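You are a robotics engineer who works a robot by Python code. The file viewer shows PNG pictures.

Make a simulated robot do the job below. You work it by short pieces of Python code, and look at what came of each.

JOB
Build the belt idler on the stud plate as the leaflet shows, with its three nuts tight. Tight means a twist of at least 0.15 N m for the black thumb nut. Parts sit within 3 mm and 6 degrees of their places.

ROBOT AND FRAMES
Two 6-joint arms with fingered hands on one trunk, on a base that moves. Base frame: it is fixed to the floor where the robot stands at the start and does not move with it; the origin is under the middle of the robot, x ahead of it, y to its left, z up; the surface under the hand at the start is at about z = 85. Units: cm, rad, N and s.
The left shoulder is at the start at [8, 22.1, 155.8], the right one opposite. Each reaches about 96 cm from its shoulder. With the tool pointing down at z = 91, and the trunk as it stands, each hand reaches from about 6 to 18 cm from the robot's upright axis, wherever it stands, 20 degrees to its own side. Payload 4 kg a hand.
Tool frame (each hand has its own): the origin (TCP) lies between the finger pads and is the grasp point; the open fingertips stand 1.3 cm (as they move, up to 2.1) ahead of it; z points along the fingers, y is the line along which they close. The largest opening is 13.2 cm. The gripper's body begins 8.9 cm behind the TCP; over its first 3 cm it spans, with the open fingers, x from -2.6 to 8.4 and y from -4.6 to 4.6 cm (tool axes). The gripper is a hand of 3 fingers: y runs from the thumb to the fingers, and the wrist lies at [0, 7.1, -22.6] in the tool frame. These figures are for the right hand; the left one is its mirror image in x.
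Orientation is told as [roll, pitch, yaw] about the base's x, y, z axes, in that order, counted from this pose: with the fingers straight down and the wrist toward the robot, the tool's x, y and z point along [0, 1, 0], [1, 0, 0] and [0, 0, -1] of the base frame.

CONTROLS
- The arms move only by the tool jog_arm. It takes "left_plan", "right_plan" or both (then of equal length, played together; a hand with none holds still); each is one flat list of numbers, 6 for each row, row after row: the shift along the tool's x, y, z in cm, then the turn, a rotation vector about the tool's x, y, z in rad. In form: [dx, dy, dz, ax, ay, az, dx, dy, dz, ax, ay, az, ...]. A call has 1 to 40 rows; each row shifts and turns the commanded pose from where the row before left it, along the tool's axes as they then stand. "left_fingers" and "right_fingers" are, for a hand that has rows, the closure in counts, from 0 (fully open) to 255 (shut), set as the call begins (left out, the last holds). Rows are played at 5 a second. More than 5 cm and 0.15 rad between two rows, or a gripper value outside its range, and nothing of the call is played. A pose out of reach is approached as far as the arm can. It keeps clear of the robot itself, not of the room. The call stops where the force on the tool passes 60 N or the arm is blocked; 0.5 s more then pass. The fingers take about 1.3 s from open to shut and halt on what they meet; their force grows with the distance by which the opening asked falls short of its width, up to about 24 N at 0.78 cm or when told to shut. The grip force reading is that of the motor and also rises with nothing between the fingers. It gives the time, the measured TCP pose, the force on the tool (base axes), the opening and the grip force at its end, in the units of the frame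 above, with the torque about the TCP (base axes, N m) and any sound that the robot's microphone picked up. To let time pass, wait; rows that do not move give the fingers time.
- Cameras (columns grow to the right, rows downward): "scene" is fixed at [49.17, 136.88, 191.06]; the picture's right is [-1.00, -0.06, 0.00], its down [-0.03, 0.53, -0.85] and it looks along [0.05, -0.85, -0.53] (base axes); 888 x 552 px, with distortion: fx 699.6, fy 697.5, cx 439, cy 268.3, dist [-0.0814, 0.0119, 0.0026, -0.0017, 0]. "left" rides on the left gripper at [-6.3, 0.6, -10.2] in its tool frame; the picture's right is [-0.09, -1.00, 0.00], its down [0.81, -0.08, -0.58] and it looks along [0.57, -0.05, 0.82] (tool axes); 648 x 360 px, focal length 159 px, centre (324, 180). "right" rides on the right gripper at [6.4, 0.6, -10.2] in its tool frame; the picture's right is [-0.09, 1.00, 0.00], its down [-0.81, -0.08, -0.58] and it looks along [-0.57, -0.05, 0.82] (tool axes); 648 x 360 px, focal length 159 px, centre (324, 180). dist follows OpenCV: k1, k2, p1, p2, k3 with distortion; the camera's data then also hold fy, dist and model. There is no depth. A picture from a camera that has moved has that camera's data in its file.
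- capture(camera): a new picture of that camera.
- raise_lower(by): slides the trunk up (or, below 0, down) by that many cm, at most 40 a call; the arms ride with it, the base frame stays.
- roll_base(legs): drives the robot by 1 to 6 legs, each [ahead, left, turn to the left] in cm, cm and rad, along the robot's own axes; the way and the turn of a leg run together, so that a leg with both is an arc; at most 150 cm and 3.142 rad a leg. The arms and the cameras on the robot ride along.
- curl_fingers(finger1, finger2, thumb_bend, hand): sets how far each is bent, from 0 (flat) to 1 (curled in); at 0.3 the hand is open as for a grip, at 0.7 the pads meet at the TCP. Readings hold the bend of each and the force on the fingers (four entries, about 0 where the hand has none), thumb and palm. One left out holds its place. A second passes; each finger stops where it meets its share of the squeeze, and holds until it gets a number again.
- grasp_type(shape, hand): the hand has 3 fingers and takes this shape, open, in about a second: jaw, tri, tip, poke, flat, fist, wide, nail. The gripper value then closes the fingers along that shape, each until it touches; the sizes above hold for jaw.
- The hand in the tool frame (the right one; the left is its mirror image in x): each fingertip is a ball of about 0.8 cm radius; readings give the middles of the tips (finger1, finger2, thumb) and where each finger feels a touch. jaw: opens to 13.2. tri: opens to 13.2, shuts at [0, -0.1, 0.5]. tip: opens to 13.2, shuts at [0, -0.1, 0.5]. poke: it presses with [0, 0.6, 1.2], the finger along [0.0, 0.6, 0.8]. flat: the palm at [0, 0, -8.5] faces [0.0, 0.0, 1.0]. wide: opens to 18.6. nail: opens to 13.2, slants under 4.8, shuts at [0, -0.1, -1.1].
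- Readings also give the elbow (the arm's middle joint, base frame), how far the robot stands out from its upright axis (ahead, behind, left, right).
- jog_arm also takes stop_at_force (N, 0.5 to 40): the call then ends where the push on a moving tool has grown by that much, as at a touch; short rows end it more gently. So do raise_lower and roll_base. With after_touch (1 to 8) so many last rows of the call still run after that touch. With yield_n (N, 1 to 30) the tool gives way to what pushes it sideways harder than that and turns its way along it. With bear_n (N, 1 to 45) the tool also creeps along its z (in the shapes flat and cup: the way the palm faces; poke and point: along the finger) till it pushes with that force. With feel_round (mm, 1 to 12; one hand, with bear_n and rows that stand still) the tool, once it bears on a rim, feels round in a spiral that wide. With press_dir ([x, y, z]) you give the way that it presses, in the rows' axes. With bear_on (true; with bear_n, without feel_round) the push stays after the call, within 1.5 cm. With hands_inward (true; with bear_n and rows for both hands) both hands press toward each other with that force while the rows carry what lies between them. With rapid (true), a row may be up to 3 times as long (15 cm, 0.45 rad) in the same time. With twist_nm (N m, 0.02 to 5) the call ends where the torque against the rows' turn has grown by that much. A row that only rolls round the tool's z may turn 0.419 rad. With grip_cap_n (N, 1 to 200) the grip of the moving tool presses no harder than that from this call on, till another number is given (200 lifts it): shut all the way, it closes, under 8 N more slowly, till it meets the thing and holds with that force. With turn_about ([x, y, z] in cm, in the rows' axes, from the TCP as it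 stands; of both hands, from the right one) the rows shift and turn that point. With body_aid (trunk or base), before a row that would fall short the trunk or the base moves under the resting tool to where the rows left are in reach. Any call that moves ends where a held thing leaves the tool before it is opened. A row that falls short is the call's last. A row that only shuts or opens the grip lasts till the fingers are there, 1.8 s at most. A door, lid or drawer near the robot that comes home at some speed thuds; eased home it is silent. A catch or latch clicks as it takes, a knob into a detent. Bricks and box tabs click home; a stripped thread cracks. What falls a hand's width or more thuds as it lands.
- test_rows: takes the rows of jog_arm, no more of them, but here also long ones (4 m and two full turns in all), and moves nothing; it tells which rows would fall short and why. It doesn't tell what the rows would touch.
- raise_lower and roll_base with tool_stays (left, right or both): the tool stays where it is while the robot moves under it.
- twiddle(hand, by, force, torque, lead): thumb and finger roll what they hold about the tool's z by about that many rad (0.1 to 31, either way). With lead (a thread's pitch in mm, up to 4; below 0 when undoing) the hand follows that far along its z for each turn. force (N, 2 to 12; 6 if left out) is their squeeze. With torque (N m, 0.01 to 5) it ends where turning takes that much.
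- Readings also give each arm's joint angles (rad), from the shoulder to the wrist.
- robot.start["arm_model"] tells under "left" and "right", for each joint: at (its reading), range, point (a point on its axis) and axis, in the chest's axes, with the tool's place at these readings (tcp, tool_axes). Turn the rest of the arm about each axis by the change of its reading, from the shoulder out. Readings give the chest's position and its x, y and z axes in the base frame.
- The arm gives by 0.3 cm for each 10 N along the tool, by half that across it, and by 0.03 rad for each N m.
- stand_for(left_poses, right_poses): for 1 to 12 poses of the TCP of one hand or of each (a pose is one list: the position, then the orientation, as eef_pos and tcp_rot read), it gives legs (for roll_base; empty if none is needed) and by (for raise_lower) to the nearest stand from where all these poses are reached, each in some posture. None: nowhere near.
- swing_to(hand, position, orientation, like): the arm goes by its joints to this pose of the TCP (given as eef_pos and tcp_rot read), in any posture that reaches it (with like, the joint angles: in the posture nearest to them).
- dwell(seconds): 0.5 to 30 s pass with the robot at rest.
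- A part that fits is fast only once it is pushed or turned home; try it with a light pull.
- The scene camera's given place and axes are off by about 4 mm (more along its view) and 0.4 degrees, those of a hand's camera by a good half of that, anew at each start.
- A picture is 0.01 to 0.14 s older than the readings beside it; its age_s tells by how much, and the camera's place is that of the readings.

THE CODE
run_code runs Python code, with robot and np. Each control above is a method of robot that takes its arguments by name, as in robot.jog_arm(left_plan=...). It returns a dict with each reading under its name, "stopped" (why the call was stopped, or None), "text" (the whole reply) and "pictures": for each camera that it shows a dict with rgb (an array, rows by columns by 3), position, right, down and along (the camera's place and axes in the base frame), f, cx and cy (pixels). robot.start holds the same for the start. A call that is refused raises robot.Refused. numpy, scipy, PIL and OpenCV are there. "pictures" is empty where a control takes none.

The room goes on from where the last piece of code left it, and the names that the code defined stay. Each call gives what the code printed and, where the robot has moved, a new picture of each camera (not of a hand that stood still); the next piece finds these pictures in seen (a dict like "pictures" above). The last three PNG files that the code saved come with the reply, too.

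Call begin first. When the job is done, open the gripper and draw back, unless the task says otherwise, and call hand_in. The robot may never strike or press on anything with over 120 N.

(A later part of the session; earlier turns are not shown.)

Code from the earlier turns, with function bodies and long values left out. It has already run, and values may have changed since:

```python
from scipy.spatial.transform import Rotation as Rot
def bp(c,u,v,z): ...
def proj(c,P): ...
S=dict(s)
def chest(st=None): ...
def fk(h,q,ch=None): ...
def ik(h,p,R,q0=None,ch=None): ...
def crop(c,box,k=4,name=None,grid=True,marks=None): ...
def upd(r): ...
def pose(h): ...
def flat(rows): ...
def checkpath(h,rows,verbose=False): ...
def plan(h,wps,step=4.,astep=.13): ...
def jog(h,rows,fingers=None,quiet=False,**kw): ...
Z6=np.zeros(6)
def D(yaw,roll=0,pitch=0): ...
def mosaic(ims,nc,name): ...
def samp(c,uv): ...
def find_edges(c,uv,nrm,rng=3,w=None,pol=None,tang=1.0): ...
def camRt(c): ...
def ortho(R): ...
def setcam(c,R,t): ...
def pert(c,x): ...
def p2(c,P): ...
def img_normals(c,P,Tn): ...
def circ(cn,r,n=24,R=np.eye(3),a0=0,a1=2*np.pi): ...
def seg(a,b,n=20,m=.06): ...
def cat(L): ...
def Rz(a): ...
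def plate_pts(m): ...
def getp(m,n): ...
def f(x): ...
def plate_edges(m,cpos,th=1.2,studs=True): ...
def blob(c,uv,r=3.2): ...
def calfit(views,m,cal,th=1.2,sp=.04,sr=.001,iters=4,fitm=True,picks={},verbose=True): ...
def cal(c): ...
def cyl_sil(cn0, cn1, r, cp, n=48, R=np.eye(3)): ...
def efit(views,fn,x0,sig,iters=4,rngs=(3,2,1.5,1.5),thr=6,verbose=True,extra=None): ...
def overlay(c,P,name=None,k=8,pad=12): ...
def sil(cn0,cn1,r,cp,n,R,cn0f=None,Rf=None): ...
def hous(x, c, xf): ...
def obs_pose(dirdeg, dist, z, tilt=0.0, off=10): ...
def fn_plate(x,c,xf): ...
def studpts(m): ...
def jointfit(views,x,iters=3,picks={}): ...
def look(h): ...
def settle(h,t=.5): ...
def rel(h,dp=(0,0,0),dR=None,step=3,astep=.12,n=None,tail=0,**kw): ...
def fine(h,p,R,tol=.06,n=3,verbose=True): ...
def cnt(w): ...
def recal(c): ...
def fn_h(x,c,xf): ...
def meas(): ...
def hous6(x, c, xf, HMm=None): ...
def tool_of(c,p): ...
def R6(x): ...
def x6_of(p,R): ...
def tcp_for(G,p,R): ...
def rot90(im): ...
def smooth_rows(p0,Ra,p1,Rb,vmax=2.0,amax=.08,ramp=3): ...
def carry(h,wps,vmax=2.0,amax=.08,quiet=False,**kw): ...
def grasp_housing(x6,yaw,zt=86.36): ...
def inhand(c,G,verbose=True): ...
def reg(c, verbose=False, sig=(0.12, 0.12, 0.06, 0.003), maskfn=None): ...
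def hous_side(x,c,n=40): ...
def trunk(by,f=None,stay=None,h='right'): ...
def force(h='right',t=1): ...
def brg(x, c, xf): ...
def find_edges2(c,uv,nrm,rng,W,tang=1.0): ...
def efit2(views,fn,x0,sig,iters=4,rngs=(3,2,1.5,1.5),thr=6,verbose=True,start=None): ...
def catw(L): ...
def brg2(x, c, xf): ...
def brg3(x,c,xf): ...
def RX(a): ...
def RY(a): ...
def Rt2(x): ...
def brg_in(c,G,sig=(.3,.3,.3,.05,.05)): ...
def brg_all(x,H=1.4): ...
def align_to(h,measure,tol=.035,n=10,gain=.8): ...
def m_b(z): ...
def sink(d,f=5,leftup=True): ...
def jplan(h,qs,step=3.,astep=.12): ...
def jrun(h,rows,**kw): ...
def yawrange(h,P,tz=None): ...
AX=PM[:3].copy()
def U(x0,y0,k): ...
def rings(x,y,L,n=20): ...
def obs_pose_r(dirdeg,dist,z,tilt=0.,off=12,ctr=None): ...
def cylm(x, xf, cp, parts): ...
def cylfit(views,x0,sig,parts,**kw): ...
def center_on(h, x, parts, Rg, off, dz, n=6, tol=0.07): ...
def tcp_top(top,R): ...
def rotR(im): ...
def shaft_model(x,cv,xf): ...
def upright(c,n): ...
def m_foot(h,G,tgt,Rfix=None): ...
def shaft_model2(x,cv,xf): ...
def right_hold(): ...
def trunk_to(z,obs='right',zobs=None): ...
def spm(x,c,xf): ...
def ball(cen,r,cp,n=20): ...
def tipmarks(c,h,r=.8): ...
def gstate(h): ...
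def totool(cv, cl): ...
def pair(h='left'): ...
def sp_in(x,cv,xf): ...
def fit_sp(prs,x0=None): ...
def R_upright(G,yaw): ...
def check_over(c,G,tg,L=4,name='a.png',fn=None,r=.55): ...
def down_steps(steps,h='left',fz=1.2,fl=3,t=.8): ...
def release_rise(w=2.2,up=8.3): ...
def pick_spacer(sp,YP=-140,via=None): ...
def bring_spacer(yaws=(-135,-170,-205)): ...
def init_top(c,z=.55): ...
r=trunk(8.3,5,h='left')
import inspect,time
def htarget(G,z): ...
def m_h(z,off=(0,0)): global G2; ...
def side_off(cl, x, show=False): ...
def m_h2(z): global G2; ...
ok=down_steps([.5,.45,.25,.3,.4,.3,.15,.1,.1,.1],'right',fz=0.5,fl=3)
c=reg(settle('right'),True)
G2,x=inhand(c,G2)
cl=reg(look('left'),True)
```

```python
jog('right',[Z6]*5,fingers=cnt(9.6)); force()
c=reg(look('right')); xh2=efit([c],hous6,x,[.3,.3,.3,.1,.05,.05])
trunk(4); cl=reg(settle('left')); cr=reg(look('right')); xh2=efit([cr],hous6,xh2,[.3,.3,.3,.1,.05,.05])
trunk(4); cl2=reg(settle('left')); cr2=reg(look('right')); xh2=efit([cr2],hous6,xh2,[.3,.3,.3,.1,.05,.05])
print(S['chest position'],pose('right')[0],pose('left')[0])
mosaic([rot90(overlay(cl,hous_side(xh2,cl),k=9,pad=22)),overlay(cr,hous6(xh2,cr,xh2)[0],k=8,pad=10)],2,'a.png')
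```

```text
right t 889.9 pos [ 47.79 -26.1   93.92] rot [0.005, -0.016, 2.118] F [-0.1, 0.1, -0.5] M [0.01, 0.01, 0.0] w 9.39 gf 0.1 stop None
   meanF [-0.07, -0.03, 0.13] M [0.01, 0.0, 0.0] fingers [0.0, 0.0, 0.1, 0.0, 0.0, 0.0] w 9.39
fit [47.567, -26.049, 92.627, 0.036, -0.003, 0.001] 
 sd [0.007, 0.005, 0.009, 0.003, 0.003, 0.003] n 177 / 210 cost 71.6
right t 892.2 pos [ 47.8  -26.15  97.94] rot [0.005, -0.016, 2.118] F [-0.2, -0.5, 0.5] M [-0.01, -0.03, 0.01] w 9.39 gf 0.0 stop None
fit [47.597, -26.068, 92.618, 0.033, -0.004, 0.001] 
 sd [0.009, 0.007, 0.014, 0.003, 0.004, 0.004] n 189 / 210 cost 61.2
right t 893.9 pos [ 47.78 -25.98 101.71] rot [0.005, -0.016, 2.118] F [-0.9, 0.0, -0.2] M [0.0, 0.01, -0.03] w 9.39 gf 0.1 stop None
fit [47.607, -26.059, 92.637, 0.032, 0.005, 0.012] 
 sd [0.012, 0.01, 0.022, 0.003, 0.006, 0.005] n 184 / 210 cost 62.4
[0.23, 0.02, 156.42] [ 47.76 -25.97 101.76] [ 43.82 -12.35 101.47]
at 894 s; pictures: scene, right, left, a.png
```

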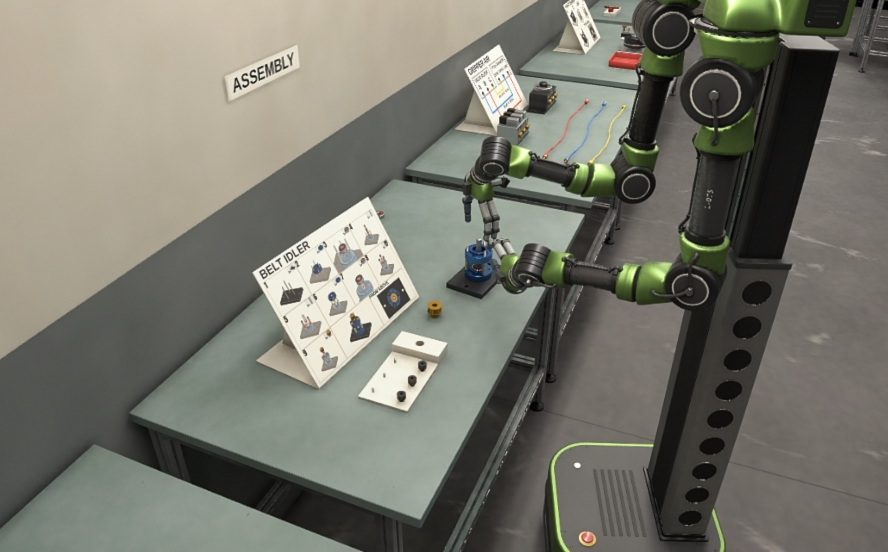

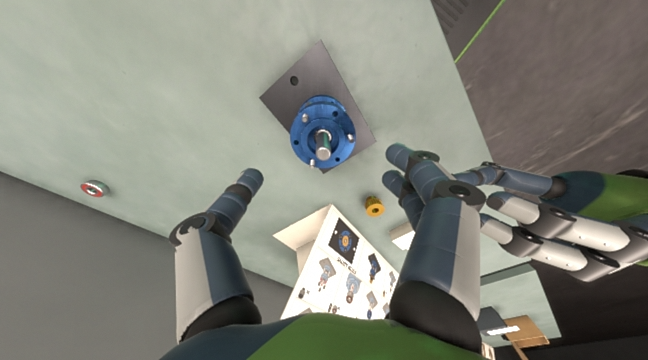

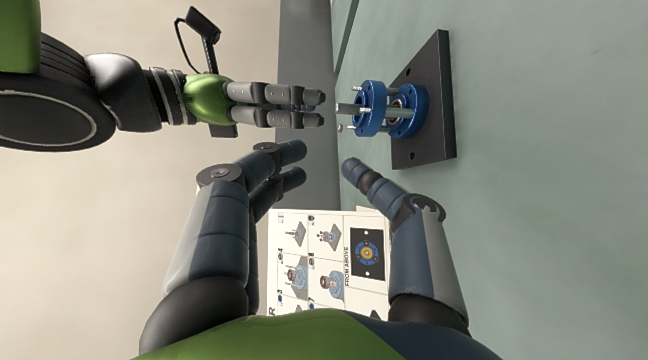

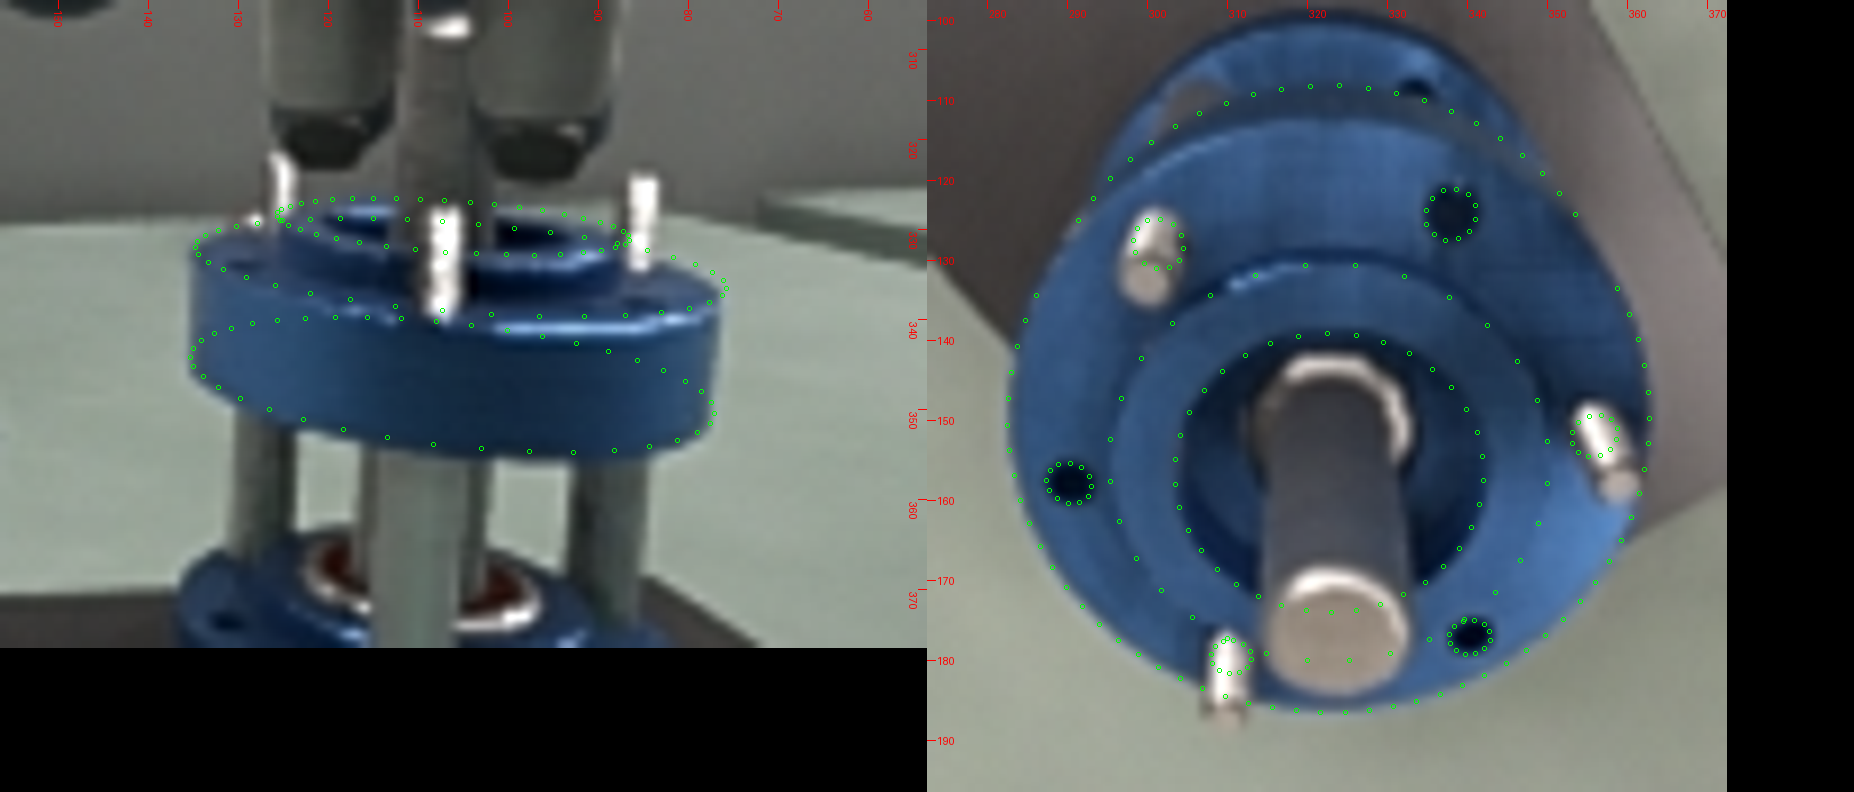

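```python
print(S['trunk travel left (down, up)'],S['stands out'],S['robot x, y, heading'])
# bearing 2 position from the last right pictures
def redblob(c,near,rad=25):
    im=c['rgb'].astype(float); u0,v0=proj(c,near); Y,X=np.mgrid[:im.shape[0],:im.shape[1]]
    m=((X-u0)**2+(Y-v0)**2<rad**2)&(im[...,0]>im[...,1]+25)&(im[...,0]>im[...,2]+25)
    return X[m].mean(),Y[m].mean()
for cc in (cr,cr2):
    u,v=redblob(cc,[79.6,-61.7,86.4]); print(bp(cc,u,v,86.43))
c0,A=chest()
tzmin=c0[2]-S['trunk travel left (down, up)'][0]; print('tzmin',tzmin)
B2=np.array([79.6,-61.7,86.5])
for tz in (tzmin+.5,126,130):
  for yaw in (120,135,150,165):
    out=[]
    for ax in (0,4,8,12):
        R=D(yaw)@RX(np.radians(ax)); R_=D(yaw)@RX(-np.radians(ax))
        o=[]
        for RR in (R,R_):
            best=min([ik('right',B2,RR,q0,(np.array([c0[0],c0[1],tz]),A))[1:] for q0 in ([1,.4,0,.6,-.6,-1.3,-2],[1,.4,0,.6,.6,-1.3,2])])
            o.append('%.1f/%.2f'%best)
        out.append(str(ax)+':'+','.join(o))
    print(round(tz,1),yaw,out)
print(robot.stand_for(right_poses=[[79.6,-61.7,86.5,0,0,np.radians(140)]]))
```

```text
[-81.9, 2.1] [52.8, 29.0, 31.7, 33.3] [-0.37, -0.08, 0.002]
[ 79.84 -61.61  86.43]
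[ 79.72 -61.66  86.43]
tzmin 238.32
238.8 120 ['0:77.5/0.18,77.5/0.18', '4:77.5/0.18,77.5/0.18', '8:77.5/0.18,77.6/0.18', '12:77.5/0.17,77.7/0.18']
238.8 135 ['0:77.4/0.07,77.4/0.07', '4:77.4/0.06,77.5/0.08', '8:77.4/0.05,77.6/0.10', '12:77.4/0.04,77.7/0.11']
238.8 150 ['0:77.4/-0.02,77.4/-0.02', '4:77.4/-0.02,77.5/-0.02', '8:77.3/-0.02,77.6/-0.02', '12:77.3/-0.02,77.7/-0.02']
238.8 165 ['0:77.4/0.05,77.4/0.05', '4:77.4/0.04,77.5/0.06', '8:77.4/0.03,77.6/0.07', '12:77.4/0.02,77.7/0.09']
126 120 ['0:4.2/0.18,4.2/0.18', '4:3.4/0.18,5.0/0.18', '8:2.7/0.18,5.8/0.18', '12:2.0/0.18,6.6/0.18']
126 135 ['0:3.7/0.18,3.7/0.18', '4:2.8/0.18,4.6/0.18', '8:1.9/0.18,5.5/0.18', '12:1.1/0.18,6.4/0.18']
126 150 ['0:3.6/-0.02,3.6/-0.02', '4:2.6/-0.02,4.5/-0.02', '8:1.7/-0.02,5.5/-0.02', '12:0.9/-0.02,6.5/-0.02']
126 165 ['0:3.6/0.18,3.6/0.18', '4:2.7/0.18,4.5/0.18', '8:1.8/0.18,5.5/0.18', '12:1.0/0.18,6.4/0.18']
130 120 ['0:5.0/0.18,5.0/0.18', '4:4.2/0.18,5.7/0.18', '8:3.6/0.18,6.5/0.18', '12:2.9/0.18,7.3/0.18']
130 135 ['0:4.5/0.18,4.5/0.18', '4:3.6/0.18,5.3/0.18', '8:2.8/0.18,6.2/0.18', '12:2.0/0.18,7.1/0.18']
130 150 ['0:4.3/-0.02,4.3/-0.02', '4:3.4/-0.02,5.3/-0.02', '8:2.5/-0.02,6.2/-0.02', '12:1.7/-0.02,7.2/-0.02']
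130 165 ['0:4.4/0.18,4.4/0.18', '4:3.5/0.18,5.3/0.18', '8:2.7/0.18,6.2/0.18', '12:1.9/0.18,7.1/0.18']
{'stopped': None, 'text': 'legs: [[0.0, -30.0, 0.0], [0.0, 0.0, 0.524]]\nby: -40.0', 'legs': [[0.0, -30.0, 0.0], [0.0, 0.0, 0.524]], 'by': -40.0, 'pictures': {}}
at 894 s; pictures: scene
```

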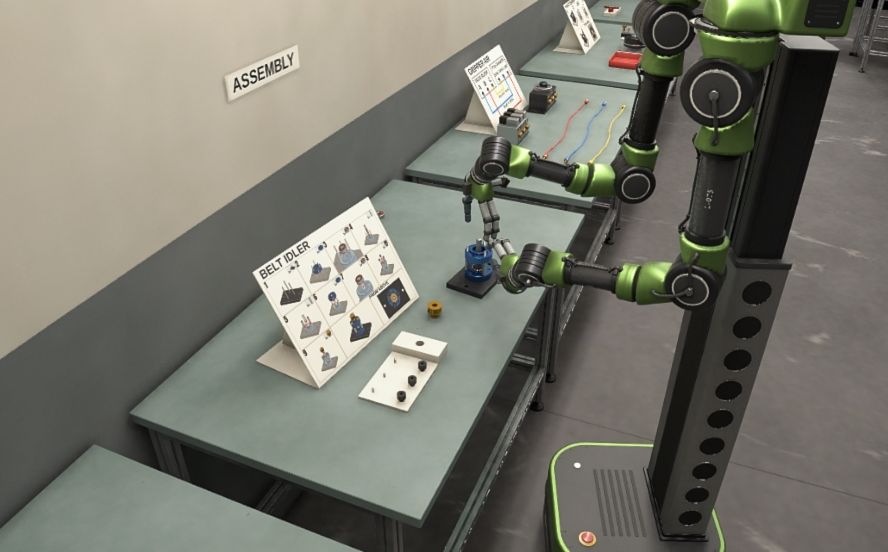

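```python
B2=np.array([79.75,-61.65,86.5])
for tz in (104,108,112,116,120):
  for yaw in (135,142,160):
    out=[]
    for ax in (0,2,4,6,8):
        RR=D(yaw)@RX(np.radians(ax))
        res=[ik('right',B2,RR,q0,(np.array([c0[0],c0[1],tz]),A)) for q0 in ([1,.4,0,.6,-.6,-1.3,-2],[1,.4,0,.6,.6,-1.3,2])]
        b=min(res,key=lambda r:r[1]-r[2]*.01)
        out.append('%d:%.1f/%.2f'%(ax,b[1],b[2]))
    print(round(tz,1),yaw,out,b[0])
print(S['arm_model']['right'])
```

```text
104 135 ['0:2.3/0.18', '2:1.8/0.18', '4:1.3/0.18', '6:0.9/0.18', '8:0.4/0.18'] [ 0.46  1.52  0.    0.21 -0.3  -0.93 -2.74]
104 142 ['0:2.2/0.07', '2:1.7/0.07', '4:1.2/0.08', '6:0.7/0.08', '8:0.2/0.09'] [ 0.48  1.52  0.    0.21 -0.17 -0.91 -2.91]
104 160 ['0:2.2/0.06', '2:1.7/0.06', '4:1.2/0.07', '6:0.7/0.07', '8:0.2/0.08'] [ 0.52  1.52  0.    0.21  0.16 -0.9   2.92]
108 135 ['0:2.2/0.18', '2:1.8/0.18', '4:1.3/0.18', '6:0.8/0.18', '8:0.3/0.18'] [ 0.46  1.46  0.    0.21 -0.31 -0.88 -2.72]
108 142 ['0:2.1/0.08', '2:1.6/0.08', '4:1.1/0.09', '6:0.6/0.09', '8:0.1/0.10'] [ 0.48  1.47  0.    0.21 -0.18 -0.85 -2.9 ]
108 160 ['0:2.1/0.07', '2:1.6/0.07', '4:1.1/0.08', '6:0.6/0.08', '8:0.1/0.09'] [ 0.52  1.47  0.    0.21  0.17 -0.85  2.91]
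112 135 ['0:2.3/0.18', '2:1.8/0.18', '4:1.3/0.18', '6:0.9/0.18', '8:0.4/0.18'] [ 0.46  1.41  0.    0.21 -0.33 -0.82 -2.7 ]
112 142 ['0:2.2/0.09', '2:1.7/0.09', '4:1.2/0.10', '6:0.7/0.11', '8:0.2/0.12'] [ 0.48  1.41  0.    0.21 -0.19 -0.8  -2.88]
112 160 ['0:2.2/0.07', '2:1.7/0.08', '4:1.2/0.09', '6:0.7/0.10', '8:0.2/0.11'] [ 0.52  1.41  0.    0.21  0.18 -0.79  2.9 ]
116 135 ['0:2.5/0.18', '2:2.0/0.18', '4:1.6/0.18', '6:1.1/0.18', '8:0.6/0.18'] [ 0.46  1.35  0.    0.21 -0.34 -0.76 -2.67]
116 142 ['0:2.4/0.10', '2:1.9/0.10', '4:1.4/0.11', '6:0.9/0.12', '8:0.4/0.13'] [ 0.48  1.35  0.    0.21 -0.2  -0.73 -2.87]
116 160 ['0:2.4/0.09', '2:1.9/0.09', '4:1.4/0.10', '6:0.9/0.11', '8:0.4/0.12'] [ 0.52  1.35  0.    0.21  0.19 -0.73  2.88]
120 135 ['0:2.9/0.18', '2:2.4/0.18', '4:2.0/0.18', '6:1.5/0.18', '8:1.0/0.18'] [ 0.46  1.3   0.    0.21 -0.37 -0.69 -2.64]
120 142 ['0:2.7/0.11', '2:2.3/0.12', '4:1.8/0.13', '6:1.3/0.14', '8:0.8/0.15'] [ 0.48  1.3   0.    0.21 -0.22 -0.66 -2.85]
120 160 ['0:2.7/0.10', '2:2.3/0.11', '4:1.8/0.12', '6:1.3/0.13', '8:0.8/0.14'] [ 0.52  1.3   0.    0.21  0.21 -0.66  2.86]
{'at': [0.0, 0.67632, 0.0, 0.65136, 0.0, -2.02353, 0.0], 'range': [[-1.8675, 1.8675], [-1.15192, 2.16421], [0.0, 0.0], [0.03491, 2.56563], [-2.86234, 2.86234], [-2.00713, 2.00713], [-3.00197, 3.00197]], 'point': [[7.4, -22.08, 10.4], [7.44, -22.08, 0.04], [14.52, -22.08, -8.71], [33.97, -22.08, -26.73], [43.7, -22.08, -33.01], [66.3, -22.08, -38.53], [61.83, -22.08, -43.92]], 'axis': [[0.0036, 0.0, -1.0], [0.0, -1.0, 0.0], [0.0, 0.0, 0.0], [0.0, -1.0, 0.0], [0.9715, 0.0, -0.2371], [0.0, -1.0, 0.0001], [-0.6382, -0.0001, -0.7699]], 'slides': [False, False, False, False, False, False, False], 'tcp': [59.36, -22.08, -61.13], 'tool_axes': [[0.0, 1.0, -0.0001], [1.0, 0.0, 0.006], [0.006, -0.0001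, -1.0]]}
at 894 s; pictures: none, as the robot has not moved
```

```python
cs=seen['scene']
crop(cs,(400,220,760,552),4,'a.png')
print(bp(cs,537,408,0))
for z in (20,25,30,35): print(z,bp(cs,551,470,z),bp(cs,590,444,z),bp(cs,556,550,z),bp(cs,640,444,z))
```

```text
[ 22.21 -67.49   0.  ]
20 [ 22.25 -17.82  20.  ] [  8.45 -29.69  20.  ] [23.   11.91 20.  ] [ -8.27 -30.42  20.  ]
25 [ 23.04 -13.29  25.  ] [  9.64 -24.83  25.  ] [23.77 15.56 25.  ] [ -6.59 -25.53  25.  ]
30 [23.83 -8.77 30.  ] [ 10.83 -19.96  30.  ] [24.53 19.21 30.  ] [ -4.91 -20.64  30.  ]
35 [24.61 -4.25 35.  ] [ 12.02 -15.09  35.  ] [25.3  22.86 35.  ] [ -3.23 -15.75  35.  ]
at 894 s; pictures: a.png
```

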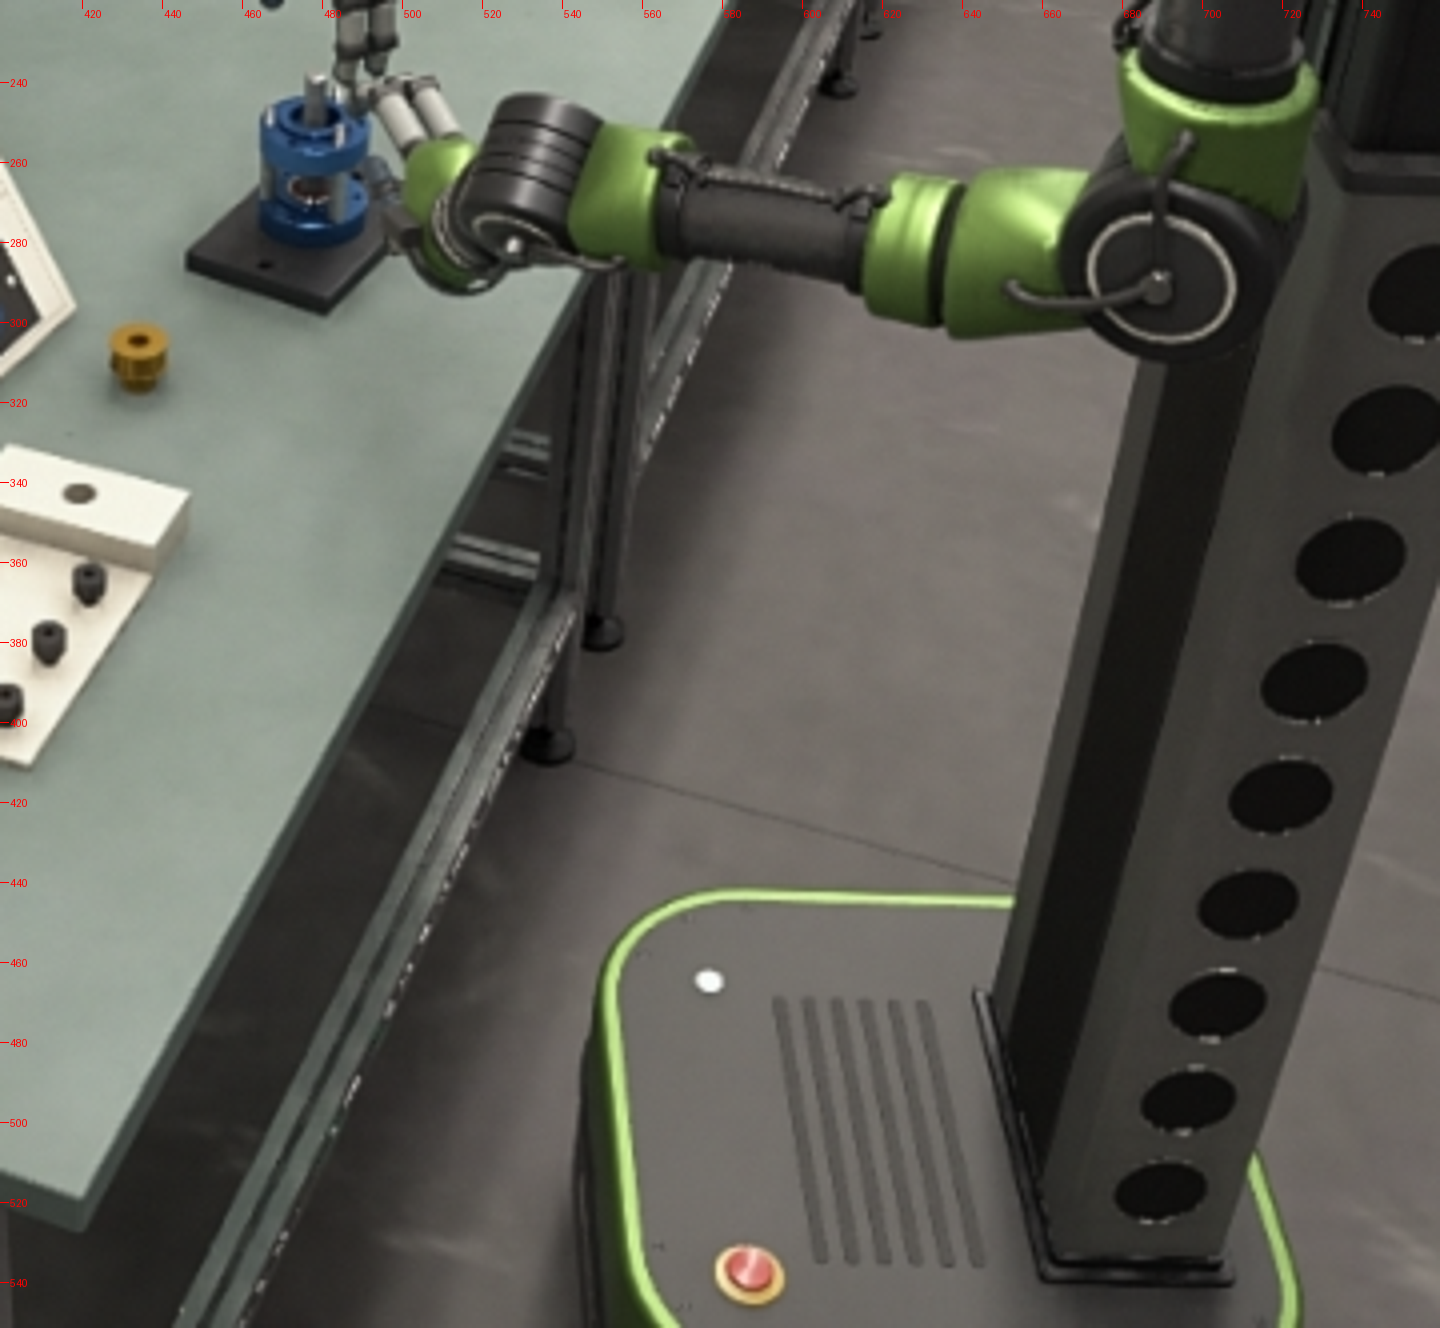

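```python
def yr2(h,P,base,tz,yaws=range(-240,121,15)):
    c0,A=chest(); ch=(np.array([base[0],base[1],tz]),Rz(base[2])@A if np.allclose(A,np.eye(3),atol=.02) else None); out=[]
    for yaw in yaws:
        best=(None,9,-9)
        for q0 in ([0,.4,0,1.2,-.6,-1.3,-2],[0,.4,0,1.2,.6,-1.3,2]):
            q,e,m=ik(h,np.array(P,float),D(yaw),q0,ch)
            if e<.05 and m>best[2] and q[5]<0: best=(q,e,m)
        if best[2]>.05: out.append('%d(%.2f%s e%.2f)'%(yaw,best[2],'+' if best[0][6]>0 else '-',best[0][3]))
    return ' '.join(out)
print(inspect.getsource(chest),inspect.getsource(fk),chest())
for base in ((-2,-15,np.radians(15)),(-3,-18,np.radians(15)),(-3,-16,np.radians(22))):
    for tz in (136,131,126): print(np.round(base,2),tz,yr2('right',B2,base,tz,range(75,181,15)))
pl,Rl=pose('left')
for p in ([34,10,112],[34,14,112],[36,12,115]):
    print(p,checkpath('left',plan('left',[(np.array(p,float),Rl)])))
```

```text
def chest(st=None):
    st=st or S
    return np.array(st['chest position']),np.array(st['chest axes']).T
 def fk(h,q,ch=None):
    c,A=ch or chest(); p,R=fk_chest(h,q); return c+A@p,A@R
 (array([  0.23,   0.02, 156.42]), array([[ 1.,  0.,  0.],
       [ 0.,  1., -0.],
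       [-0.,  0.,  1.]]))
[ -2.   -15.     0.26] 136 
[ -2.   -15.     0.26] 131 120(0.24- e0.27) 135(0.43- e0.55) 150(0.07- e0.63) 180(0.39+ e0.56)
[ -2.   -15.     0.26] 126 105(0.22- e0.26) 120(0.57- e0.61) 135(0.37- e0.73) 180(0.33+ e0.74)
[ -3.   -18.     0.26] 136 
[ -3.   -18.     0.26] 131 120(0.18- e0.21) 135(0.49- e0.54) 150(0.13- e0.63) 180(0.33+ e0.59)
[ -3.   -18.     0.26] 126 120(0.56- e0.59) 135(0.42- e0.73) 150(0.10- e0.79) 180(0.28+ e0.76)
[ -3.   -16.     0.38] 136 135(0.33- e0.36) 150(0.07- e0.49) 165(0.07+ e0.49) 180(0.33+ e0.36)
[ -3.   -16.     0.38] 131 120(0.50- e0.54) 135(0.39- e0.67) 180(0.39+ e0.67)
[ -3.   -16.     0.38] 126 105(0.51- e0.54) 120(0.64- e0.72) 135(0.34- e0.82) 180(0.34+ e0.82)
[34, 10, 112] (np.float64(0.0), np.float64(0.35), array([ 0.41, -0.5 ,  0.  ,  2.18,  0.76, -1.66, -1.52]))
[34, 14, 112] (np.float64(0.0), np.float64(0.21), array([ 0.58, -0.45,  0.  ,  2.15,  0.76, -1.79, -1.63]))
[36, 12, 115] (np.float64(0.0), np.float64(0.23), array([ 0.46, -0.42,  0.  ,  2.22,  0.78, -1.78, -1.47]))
at 894 s; pictures: none, as the robot has not moved
```

```python
carry('left',[([38,0,108],None),([34,10,112],None)],vmax=3,quiet=True)
carry('right',[([47.8,-26,104],None),([55,-50,106],D(112))],vmax=2.5,quiet=True)
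print(pose('left')[0],pose('right')[0],S['chest position'])
r=upd(robot.roll_base(legs=[[-2,-15,0]])); print(r['text'])
```

```text
Traceback (most recent call last):
  File "code123", line 1, in <module>
    carry('left',[([38,0,108],None),([34,10,112],None)],vmax=3,quiet=True)
    ~~~~~^^^^^^^^^^^^^^^^^^^^^^^^^^^^^^^^^^^^^^^^^^^^^^^^^^^^^^^^^^^^^^^^^
  File "code39", line 22, in carry
    if r['stopped'] or 'out of reach' in r['text']: raise Exception('stopped: %s'%r['text'])
                                                    ^^^^^^^^^^^^^^^^^^^^^^^^^^^^^^^^^^^^^^^^
Exception: stopped: time: 898.7
left_eef_pos: [34.88, 8.1, 111.27]
left_tcp_rot: [0.036, -1.452, -1.219]
left_wrist_force: [-0.5, -1.2, -0.5]
left_moment: [0.0, -0.01, 0.0]
left_gripper_width: 2.49
left_finger_force: 0.1
left_shape: jaw
left_bend: [0.62, 0.62, 0.63]
left_finger forces: [0.0, 0.1, 0.0, 0.0, 0.0, 0.0]
left_fingertips: [[-1.28, 2.05, 0.48], [1.17, 2.11, 0.41], [-0.04, -2.21, 0.4]]
left_joint angles: [0.323, -0.51, 0.0, 2.164, 0.752, -1.583, -1.47]
left_elbow: [-6.38, 17.46, 121.78]
left hand out of reach, approached as far as the arm can: row 6 (row 6: the arm would meet the robot's body; short by 1.0 cm and 0.0 rad)
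right_eef_pos: [47.76, -26.05, 102.0]
right_tcp_rot: [0.005, -0.016, 2.118]
right_wrist_force: [0.2, 0.0, 1.2]
right_moment: [0.01, -0.01, -0.02]
right_gripper_width: 9.39
right_finger_force: 0.0
right_shape: jaw
right_bend: [0.41, 0.41, 0.42]
right_finger forces: [0.0, 0.1, 0.0, 0.1, 0.1, 0.0]
right_fingertips: [[1.22, 5.59, 0.48], [-1.19, 5.62, 0.54], [-0.07, -5.76, 0.35]]
right_joint angles: [-0.049, -0.038, 0.0, 1.887, -0.59, -1.496, -2.135]
right_elbow: [10.69, -21.96, 118.9]
left joints allow a turn about the tool's z of: [0.0, -0.698]
trunk travel left (down, up): [-81.9, 2.1]
robot x, y, heading: [-0.37, -0.08, 0.002]
stands out: [52.8, 29.0, 34.6, 33.4]
chest position: [0.26, 0.01, 156.49]
chest axes: [[1.0, 0.0, -0.001], [0.0, 1.0, 0.0001], [0.001, -0.0001, 1.0]]
at 899 s; pictures: scene, left
```

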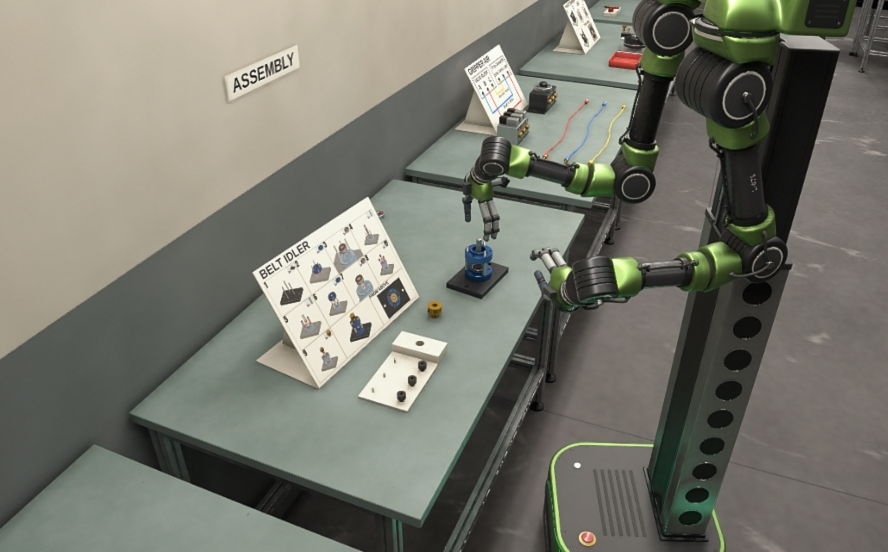

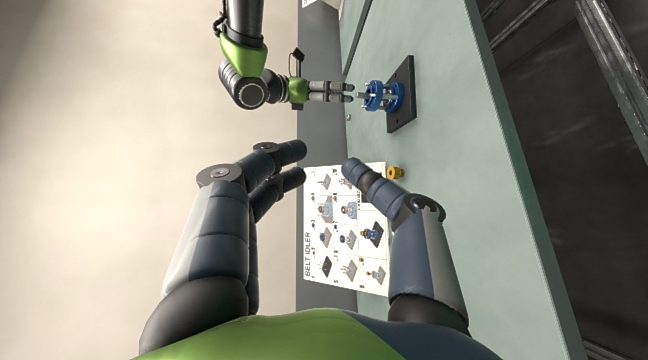

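```python
for q in ([0,.2,0,2.1,.7,-1.2,-1.2],[0,.3,0,2.0,.7,-1.0,-1.2],[-.1,.3,0,2.0,.7,-1.0,-1.0]):
    p,R=fk('left',np.array(q)); print(q,np.round(p,1),np.round(R[:,2],2))
qLpark=np.array([0,.3,0,2.0,.7,-1.0,-1.2])
rows,pts=jplan('left',[qLpark])
for p,R in pts: print(np.round(p,1))
print(robot.test_rows(left_plan=flat(rows))['text'])
```

```text
[0, 0.2, 0, 2.1, 0.7, -1.2, -1.2] [ 61.3   3.3 141.1] [ 0.43 -0.86  0.26]
[0, 0.3, 0, 2.0, 0.7, -1.0, -1.2] [ 66.2   4.9 146.2] [ 0.46 -0.79  0.4 ]
[-0.1, 0.3, 0, 2.0, 0.7, -1.0, -1.0] [ 65.2   0.3 147.2] [ 0.45 -0.76  0.47]
[ 37.1   8.5 111.9]
[ 39.4   8.8 112.8]
[ 41.6   9.1 113.7]
[ 43.8   9.3 114.8]
[ 45.9   9.4 116.1]
[ 48.    9.4 117.5]
[ 50.    9.4 119. ]
[ 52.    9.3 120.7]
[ 53.9   9.2 122.5]
[ 55.7   8.9 124.4]
[ 57.4   8.6 126.4]
[ 59.    8.3 128.6]
[ 60.4   7.9 130.8]
[ 61.8   7.5 133.2]
[ 63.    7.  135.6]
[ 64.1   6.5 138.1]
[ 65.1   5.9 140.7]
[ 65.9   5.3 143.4]
[ 66.6   4.7 146.1]
every row is in reach
left fingertips at the last pose, as now bent (base frame): [[64.5, 3.8, 146.9], [65.6, 5.3, 148.4], [68.2, 5.1, 144.8]]
at 899 s; pictures: scene
```

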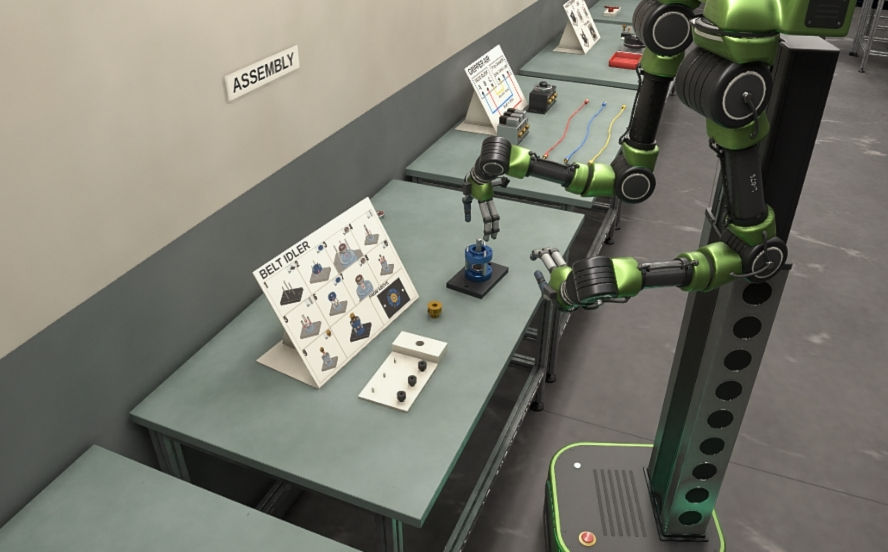

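```python
jrun('left',rows)
carry('right',[([47.8,-26,104],None),([55,-50,106],D(112))],vmax=2.5,quiet=True)
print(pose('left')[0],pose('right')[0],S['chest position'])
r=upd(robot.roll_base(legs=[[-2,-15,0]])); print(r['stopped'],[l for l in r['text'].split('\n') if 'robot x' in l or 'chest' in l or 'heard' in l or 'eef' in l or 'bump' in l])
```

```text
left t 903.8 pos [ 66.47   5.17 145.96] rot [2.127, -0.723, -3.002] F [0.8, 0.8, 0.1] M [-0.01, 0.0, 0.02] w 2.49 gf 0.1 stop None
[ 66.55   5.1  146.01] [ 54.97 -49.94 106.25] [0.37, -0.03, 156.47]
None ['left_eef_pos: [64.5, -10.11, 146.04]', 'right_eef_pos: [53.01, -65.15, 106.25]', 'robot x, y, heading: [-1.98, -15.22, -0.0]', 'chest position: [-1.6, -15.11, 156.54]', 'chest axes: [[1.0, -0.0021, -0.0028], [0.0021, 1.0, -0.0001], [0.0028, 0.0001, 1.0]]']
at 911 s; pictures: scene, right, left
```

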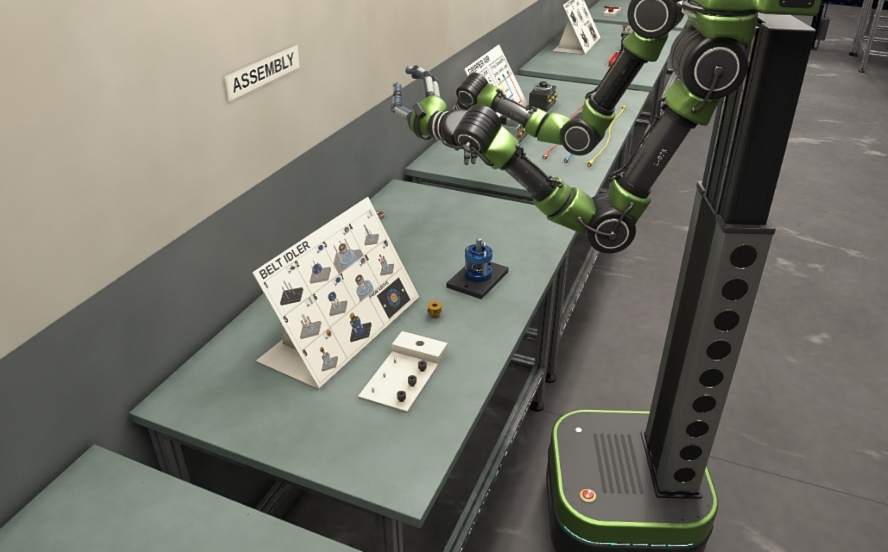

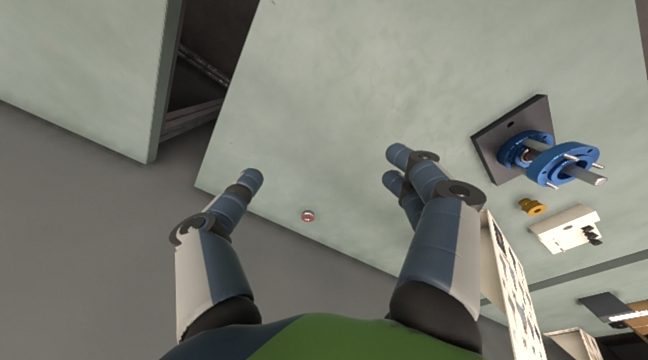

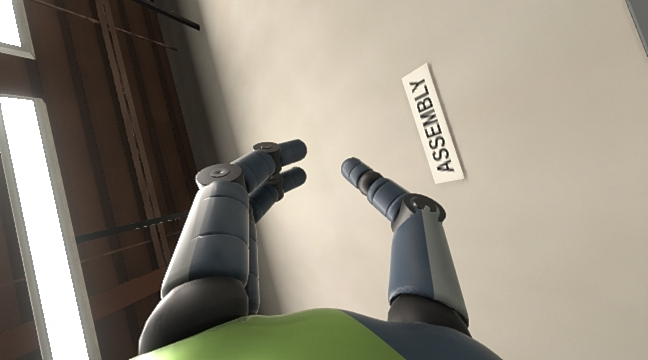

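```python
cs=seen['scene']; nrm=np.array([.95,-.313,0])
for z in (15,20,25): print(z,[round(float(bp(cs,u,v,z)@nrm),1) for u,v in ((543,376),(506,454),(462,545))])
print('base skirt',[np.round(bp(cs,u,v,12),1) for u,v in ((547,470),(548,450),(550,520))],'top',[np.round(bp(cs,u,v,26),1) for u,v in ((553,435),(560,418),(580,410))])
r=upd(robot.roll_base(legs=[[0,0,.26]])); print(r['stopped'],[l for l in r['text'].split('\n') if 'robot x' in l or 'chest' in l or 'heard' in l or 'eef' in l or 'bump' in l])
```

```text
15 [41.6, 43.2, 44.7]
20 [40.5, 42.1, 43.6]
25 [39.5, 41.0, 42.4]
base skirt [array([ 22.3, -25. ,  12. ]), array([ 21.4, -34. ,  12. ]), array([22.8, -4.7, 12. ])] top [array([ 21.4, -27.3,  26. ]), array([ 18.5, -35.2,  26. ]), array([ 11.4, -39.4,  26. ])]
None ['left_eef_pos: [60.82, 6.71, 145.98]', 'right_eef_pos: [64.02, -49.34, 106.23]', 'robot x, y, heading: [-2.12, -14.71, 0.258]', 'chest position: [-1.63, -15.22, 156.58]', 'chest axes: [[0.9663, 0.2576, -0.0026], [-0.2576, 0.9663, 0.0015], [0.0028, -0.0008, 1.0]]']
at 912 s; pictures: scene, right, left
```

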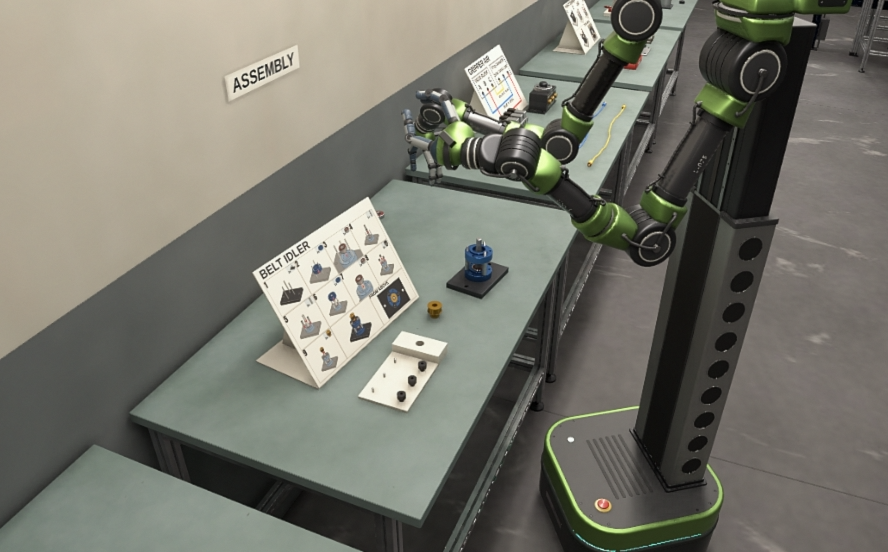

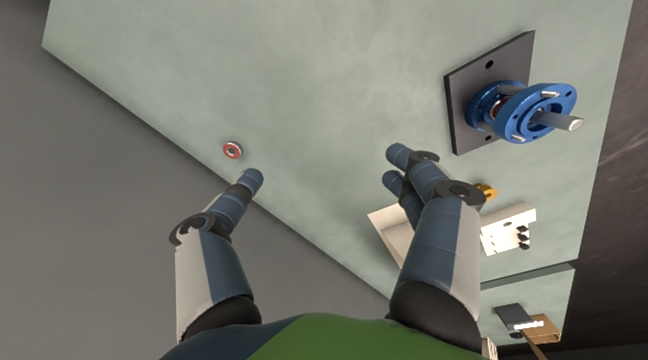

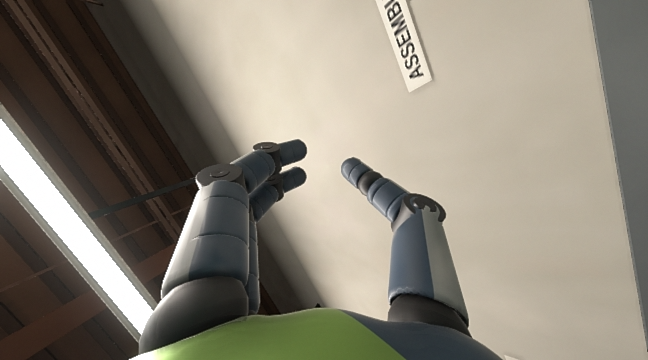

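```python
carry('right',[([68,-53,106],D(122))],vmax=3,quiet=True); trunk(-10); print(S['right_elbow'],S['left_elbow'],pose('left')[0])
carry('right',[([73,-56.5,102],D(122))],vmax=3,quiet=True); trunk(-9); print(S['right_elbow'],S['left_elbow'],pose('left')[0])
carry('right',[([77,-59.5,100],D(122))],vmax=3,quiet=True); trunk(-7); print(S['right_elbow'],S['left_elbow'],pose('left')[0])
carry('right',[([79.7,-61.6,96],D(122))],vmax=3,quiet=True); trunk(-4); print(S['right_elbow'],S['left_elbow'],pose('left')[0],S['chest position'])
jog('right',[Z6]*2,fingers=cnt(5.2))
c=settle('right'); u,v=redblob(c,[79.7,-61.6,86.4],30); p=bp(c,u,v,86.43); print(p)
xb=efit2([c],brg3,[*p,0,0],[.3,.3,.1,.01,.01]); overlay(c,brg_all(xb),'a.png',k=12)
```

```text
right t 915.3 pos [ 67.92 -52.99  96.19] rot [-0.002, -0.002, 2.127] F [0.0, 0.3, 0.8] M [0.0, 0.03, 0.03] w 9.39 gf 0.0 stop None
[30.56, -39.19, 114.39] [13.94, 12.26, 111.65] [ 61.01   6.86 136.11]
right t 918.9 pos [ 73.04 -56.21  92.97] rot [0.0, 0.005, 2.126] F [0.5, -0.1, 0.2] M [0.03, 0.0, 0.01] w 9.39 gf 0.1 stop None
[36.18, -41.0, 110.08] [13.82, 12.05, 102.78] [ 60.92   6.85 127.02]
right t 922.0 pos [ 76.88 -59.56  93.04] rot [0.003, -0.001, 2.132] F [0.3, -0.1, 0.7] M [-0.02, -0.01, 0.0] w 9.39 gf 0.0 stop None
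[40.66, -43.61, 108.31] [14.0, 12.01, 95.9] [ 60.91   6.83 120.03]
right t 924.9 pos [ 79.62 -61.57  91.98] rot [0.001, -0.001, 2.132] F [0.2, -0.6, -0.1] M [0.01, 0.02, 0.0] w 9.39 gf 0.0 stop None
[42.94, -44.8, 109.49] [13.99, 11.67, 91.95] [ 60.87   6.89 116.01] [-1.55, -15.27, 126.65]
right t 926.4 pos [ 79.64 -61.57  91.96] rot [0.001, -0.001, 2.132] F [0.2, -0.2, 0.4] M [-0.02, -0.04, 0.01] w 5.24 gf 0.1 stop None
[ 79.72 -61.64  86.43]
fit [79.775, -61.617, 86.55, 0.002, -0.003] 
 sd [0.021, 0.011, 0.052, 0.009, 0.009] n 64 / 64 cost 4.2
at 927 s; pictures: scene, right, left, a.png
```

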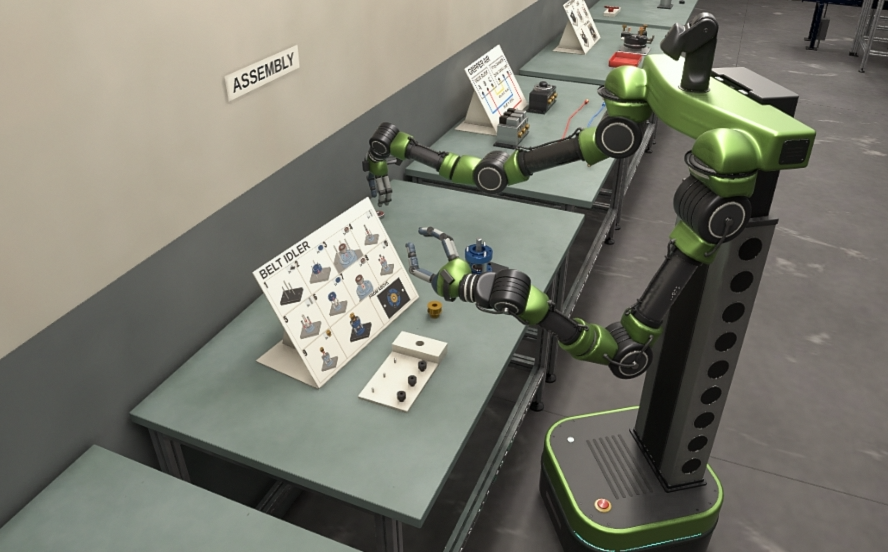

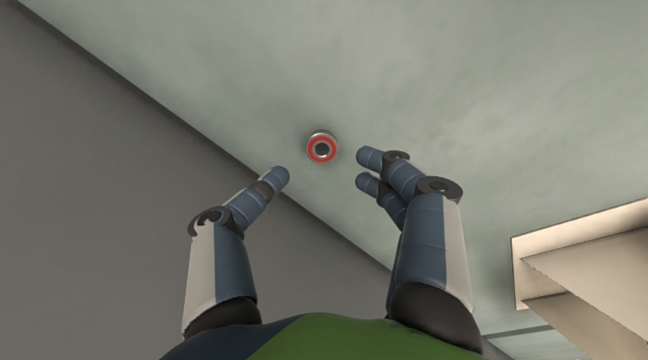

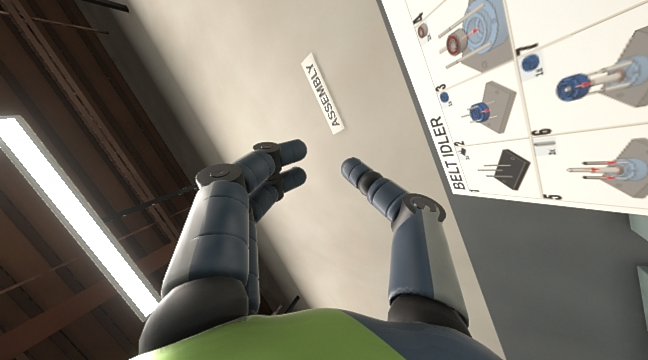

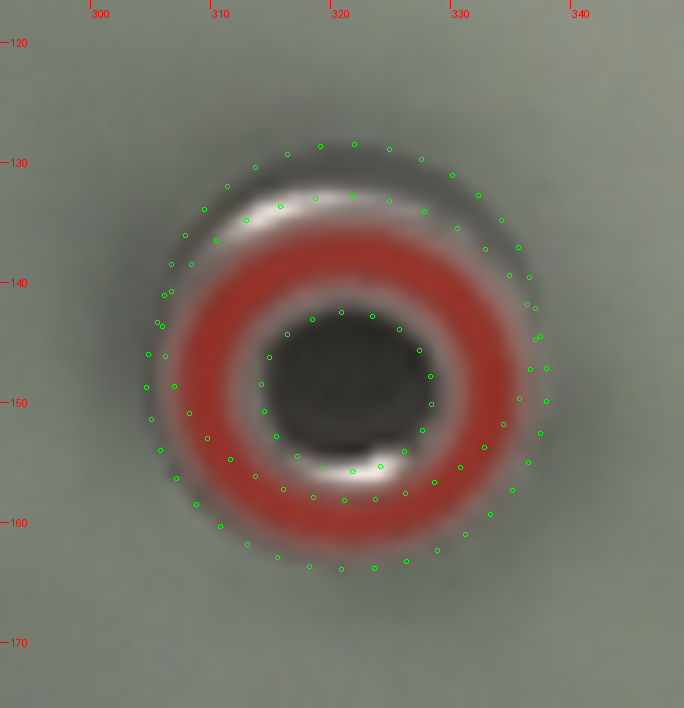

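```python
Rg=D(122)@RX(-.035)
def m_b(dz):
    def m():
        global xb
        c=settle('right'); xb=efit2([c],brg3,[*xb[:3],0,0],[.3,.3,.2,.005,.005],verbose=False)
        want=xb[:3]-Rg@np.array([0,.1,.12])+[0,0,dz]
        print('   bearing',np.round(xb[:3],3),'tp',np.round(c['tp'],2))
        return want-c['tp'],Rg@c['tR'].T,c
    return m
c=align_to('right',m_b(2.5),tol=.08,n=4)
rel('right',[0,0,-2.3],step=.5,stop_at_force=5)
c=align_to('right',m_b(0),tol=.07,n=5); force()
print(tool_of(c,xb[:3]))
overlay(c,np.vstack([brg_all(xb),tipmarks(c,'right')]),'a.png',k=10)
```

```text
bearing [ 79.76 -61.62  86.59] tp [ 79.56 -61.58  91.87]
  err [ 0.25 -0.14 -2.66] [0.031, 0.017, -0.004]
   bearing [ 79.82 -61.77  86.53] tp [ 79.85 -61.82  89.17]
  err [ 0.03 -0.04 -0.03] [-0.002, 0.004, 0.0]
right t 930.2 pos [ 79.93 -61.7   87.08] rot [-0.004, -0.036, 2.126] F [-0.1, -0.6, 0.0] M [0.02, 0.02, 0.03] w 5.3 gf 0.1 stop None
   bearing [ 79.85 -61.78  86.61] tp [ 79.96 -61.81  87.02]
  err [-0.06 -0.05 -0.29] [-0.001, 0.003, 0.001]
   bearing [ 79.82 -61.7   86.52] tp [ 79.81 -61.86  86.67]
  err [ 0.07  0.06 -0.03] [-0.001, 0.005, 0.003]
   bearing [ 79.75 -61.58  86.55] tp [ 79.84 -61.74  86.63]
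  err [-0.03  0.08  0.04] [-0.001, 0.005, 0.002]
   bearing [ 79.78 -61.62  86.54] tp [ 79.81 -61.67  86.65]
  err [ 0.03 -0.04  0.01] [-0.001, 0.004, 0.001]
   meanF [0.02, 0.32, 0.1] M [0.02, -0.01, 0.0] fingers [0.1, 0.1, 0.0, 0.0, 0.0, 0.0] w 5.3
[-0.    0.05  0.11]
at 935 s; pictures: scene, right, a.png
```

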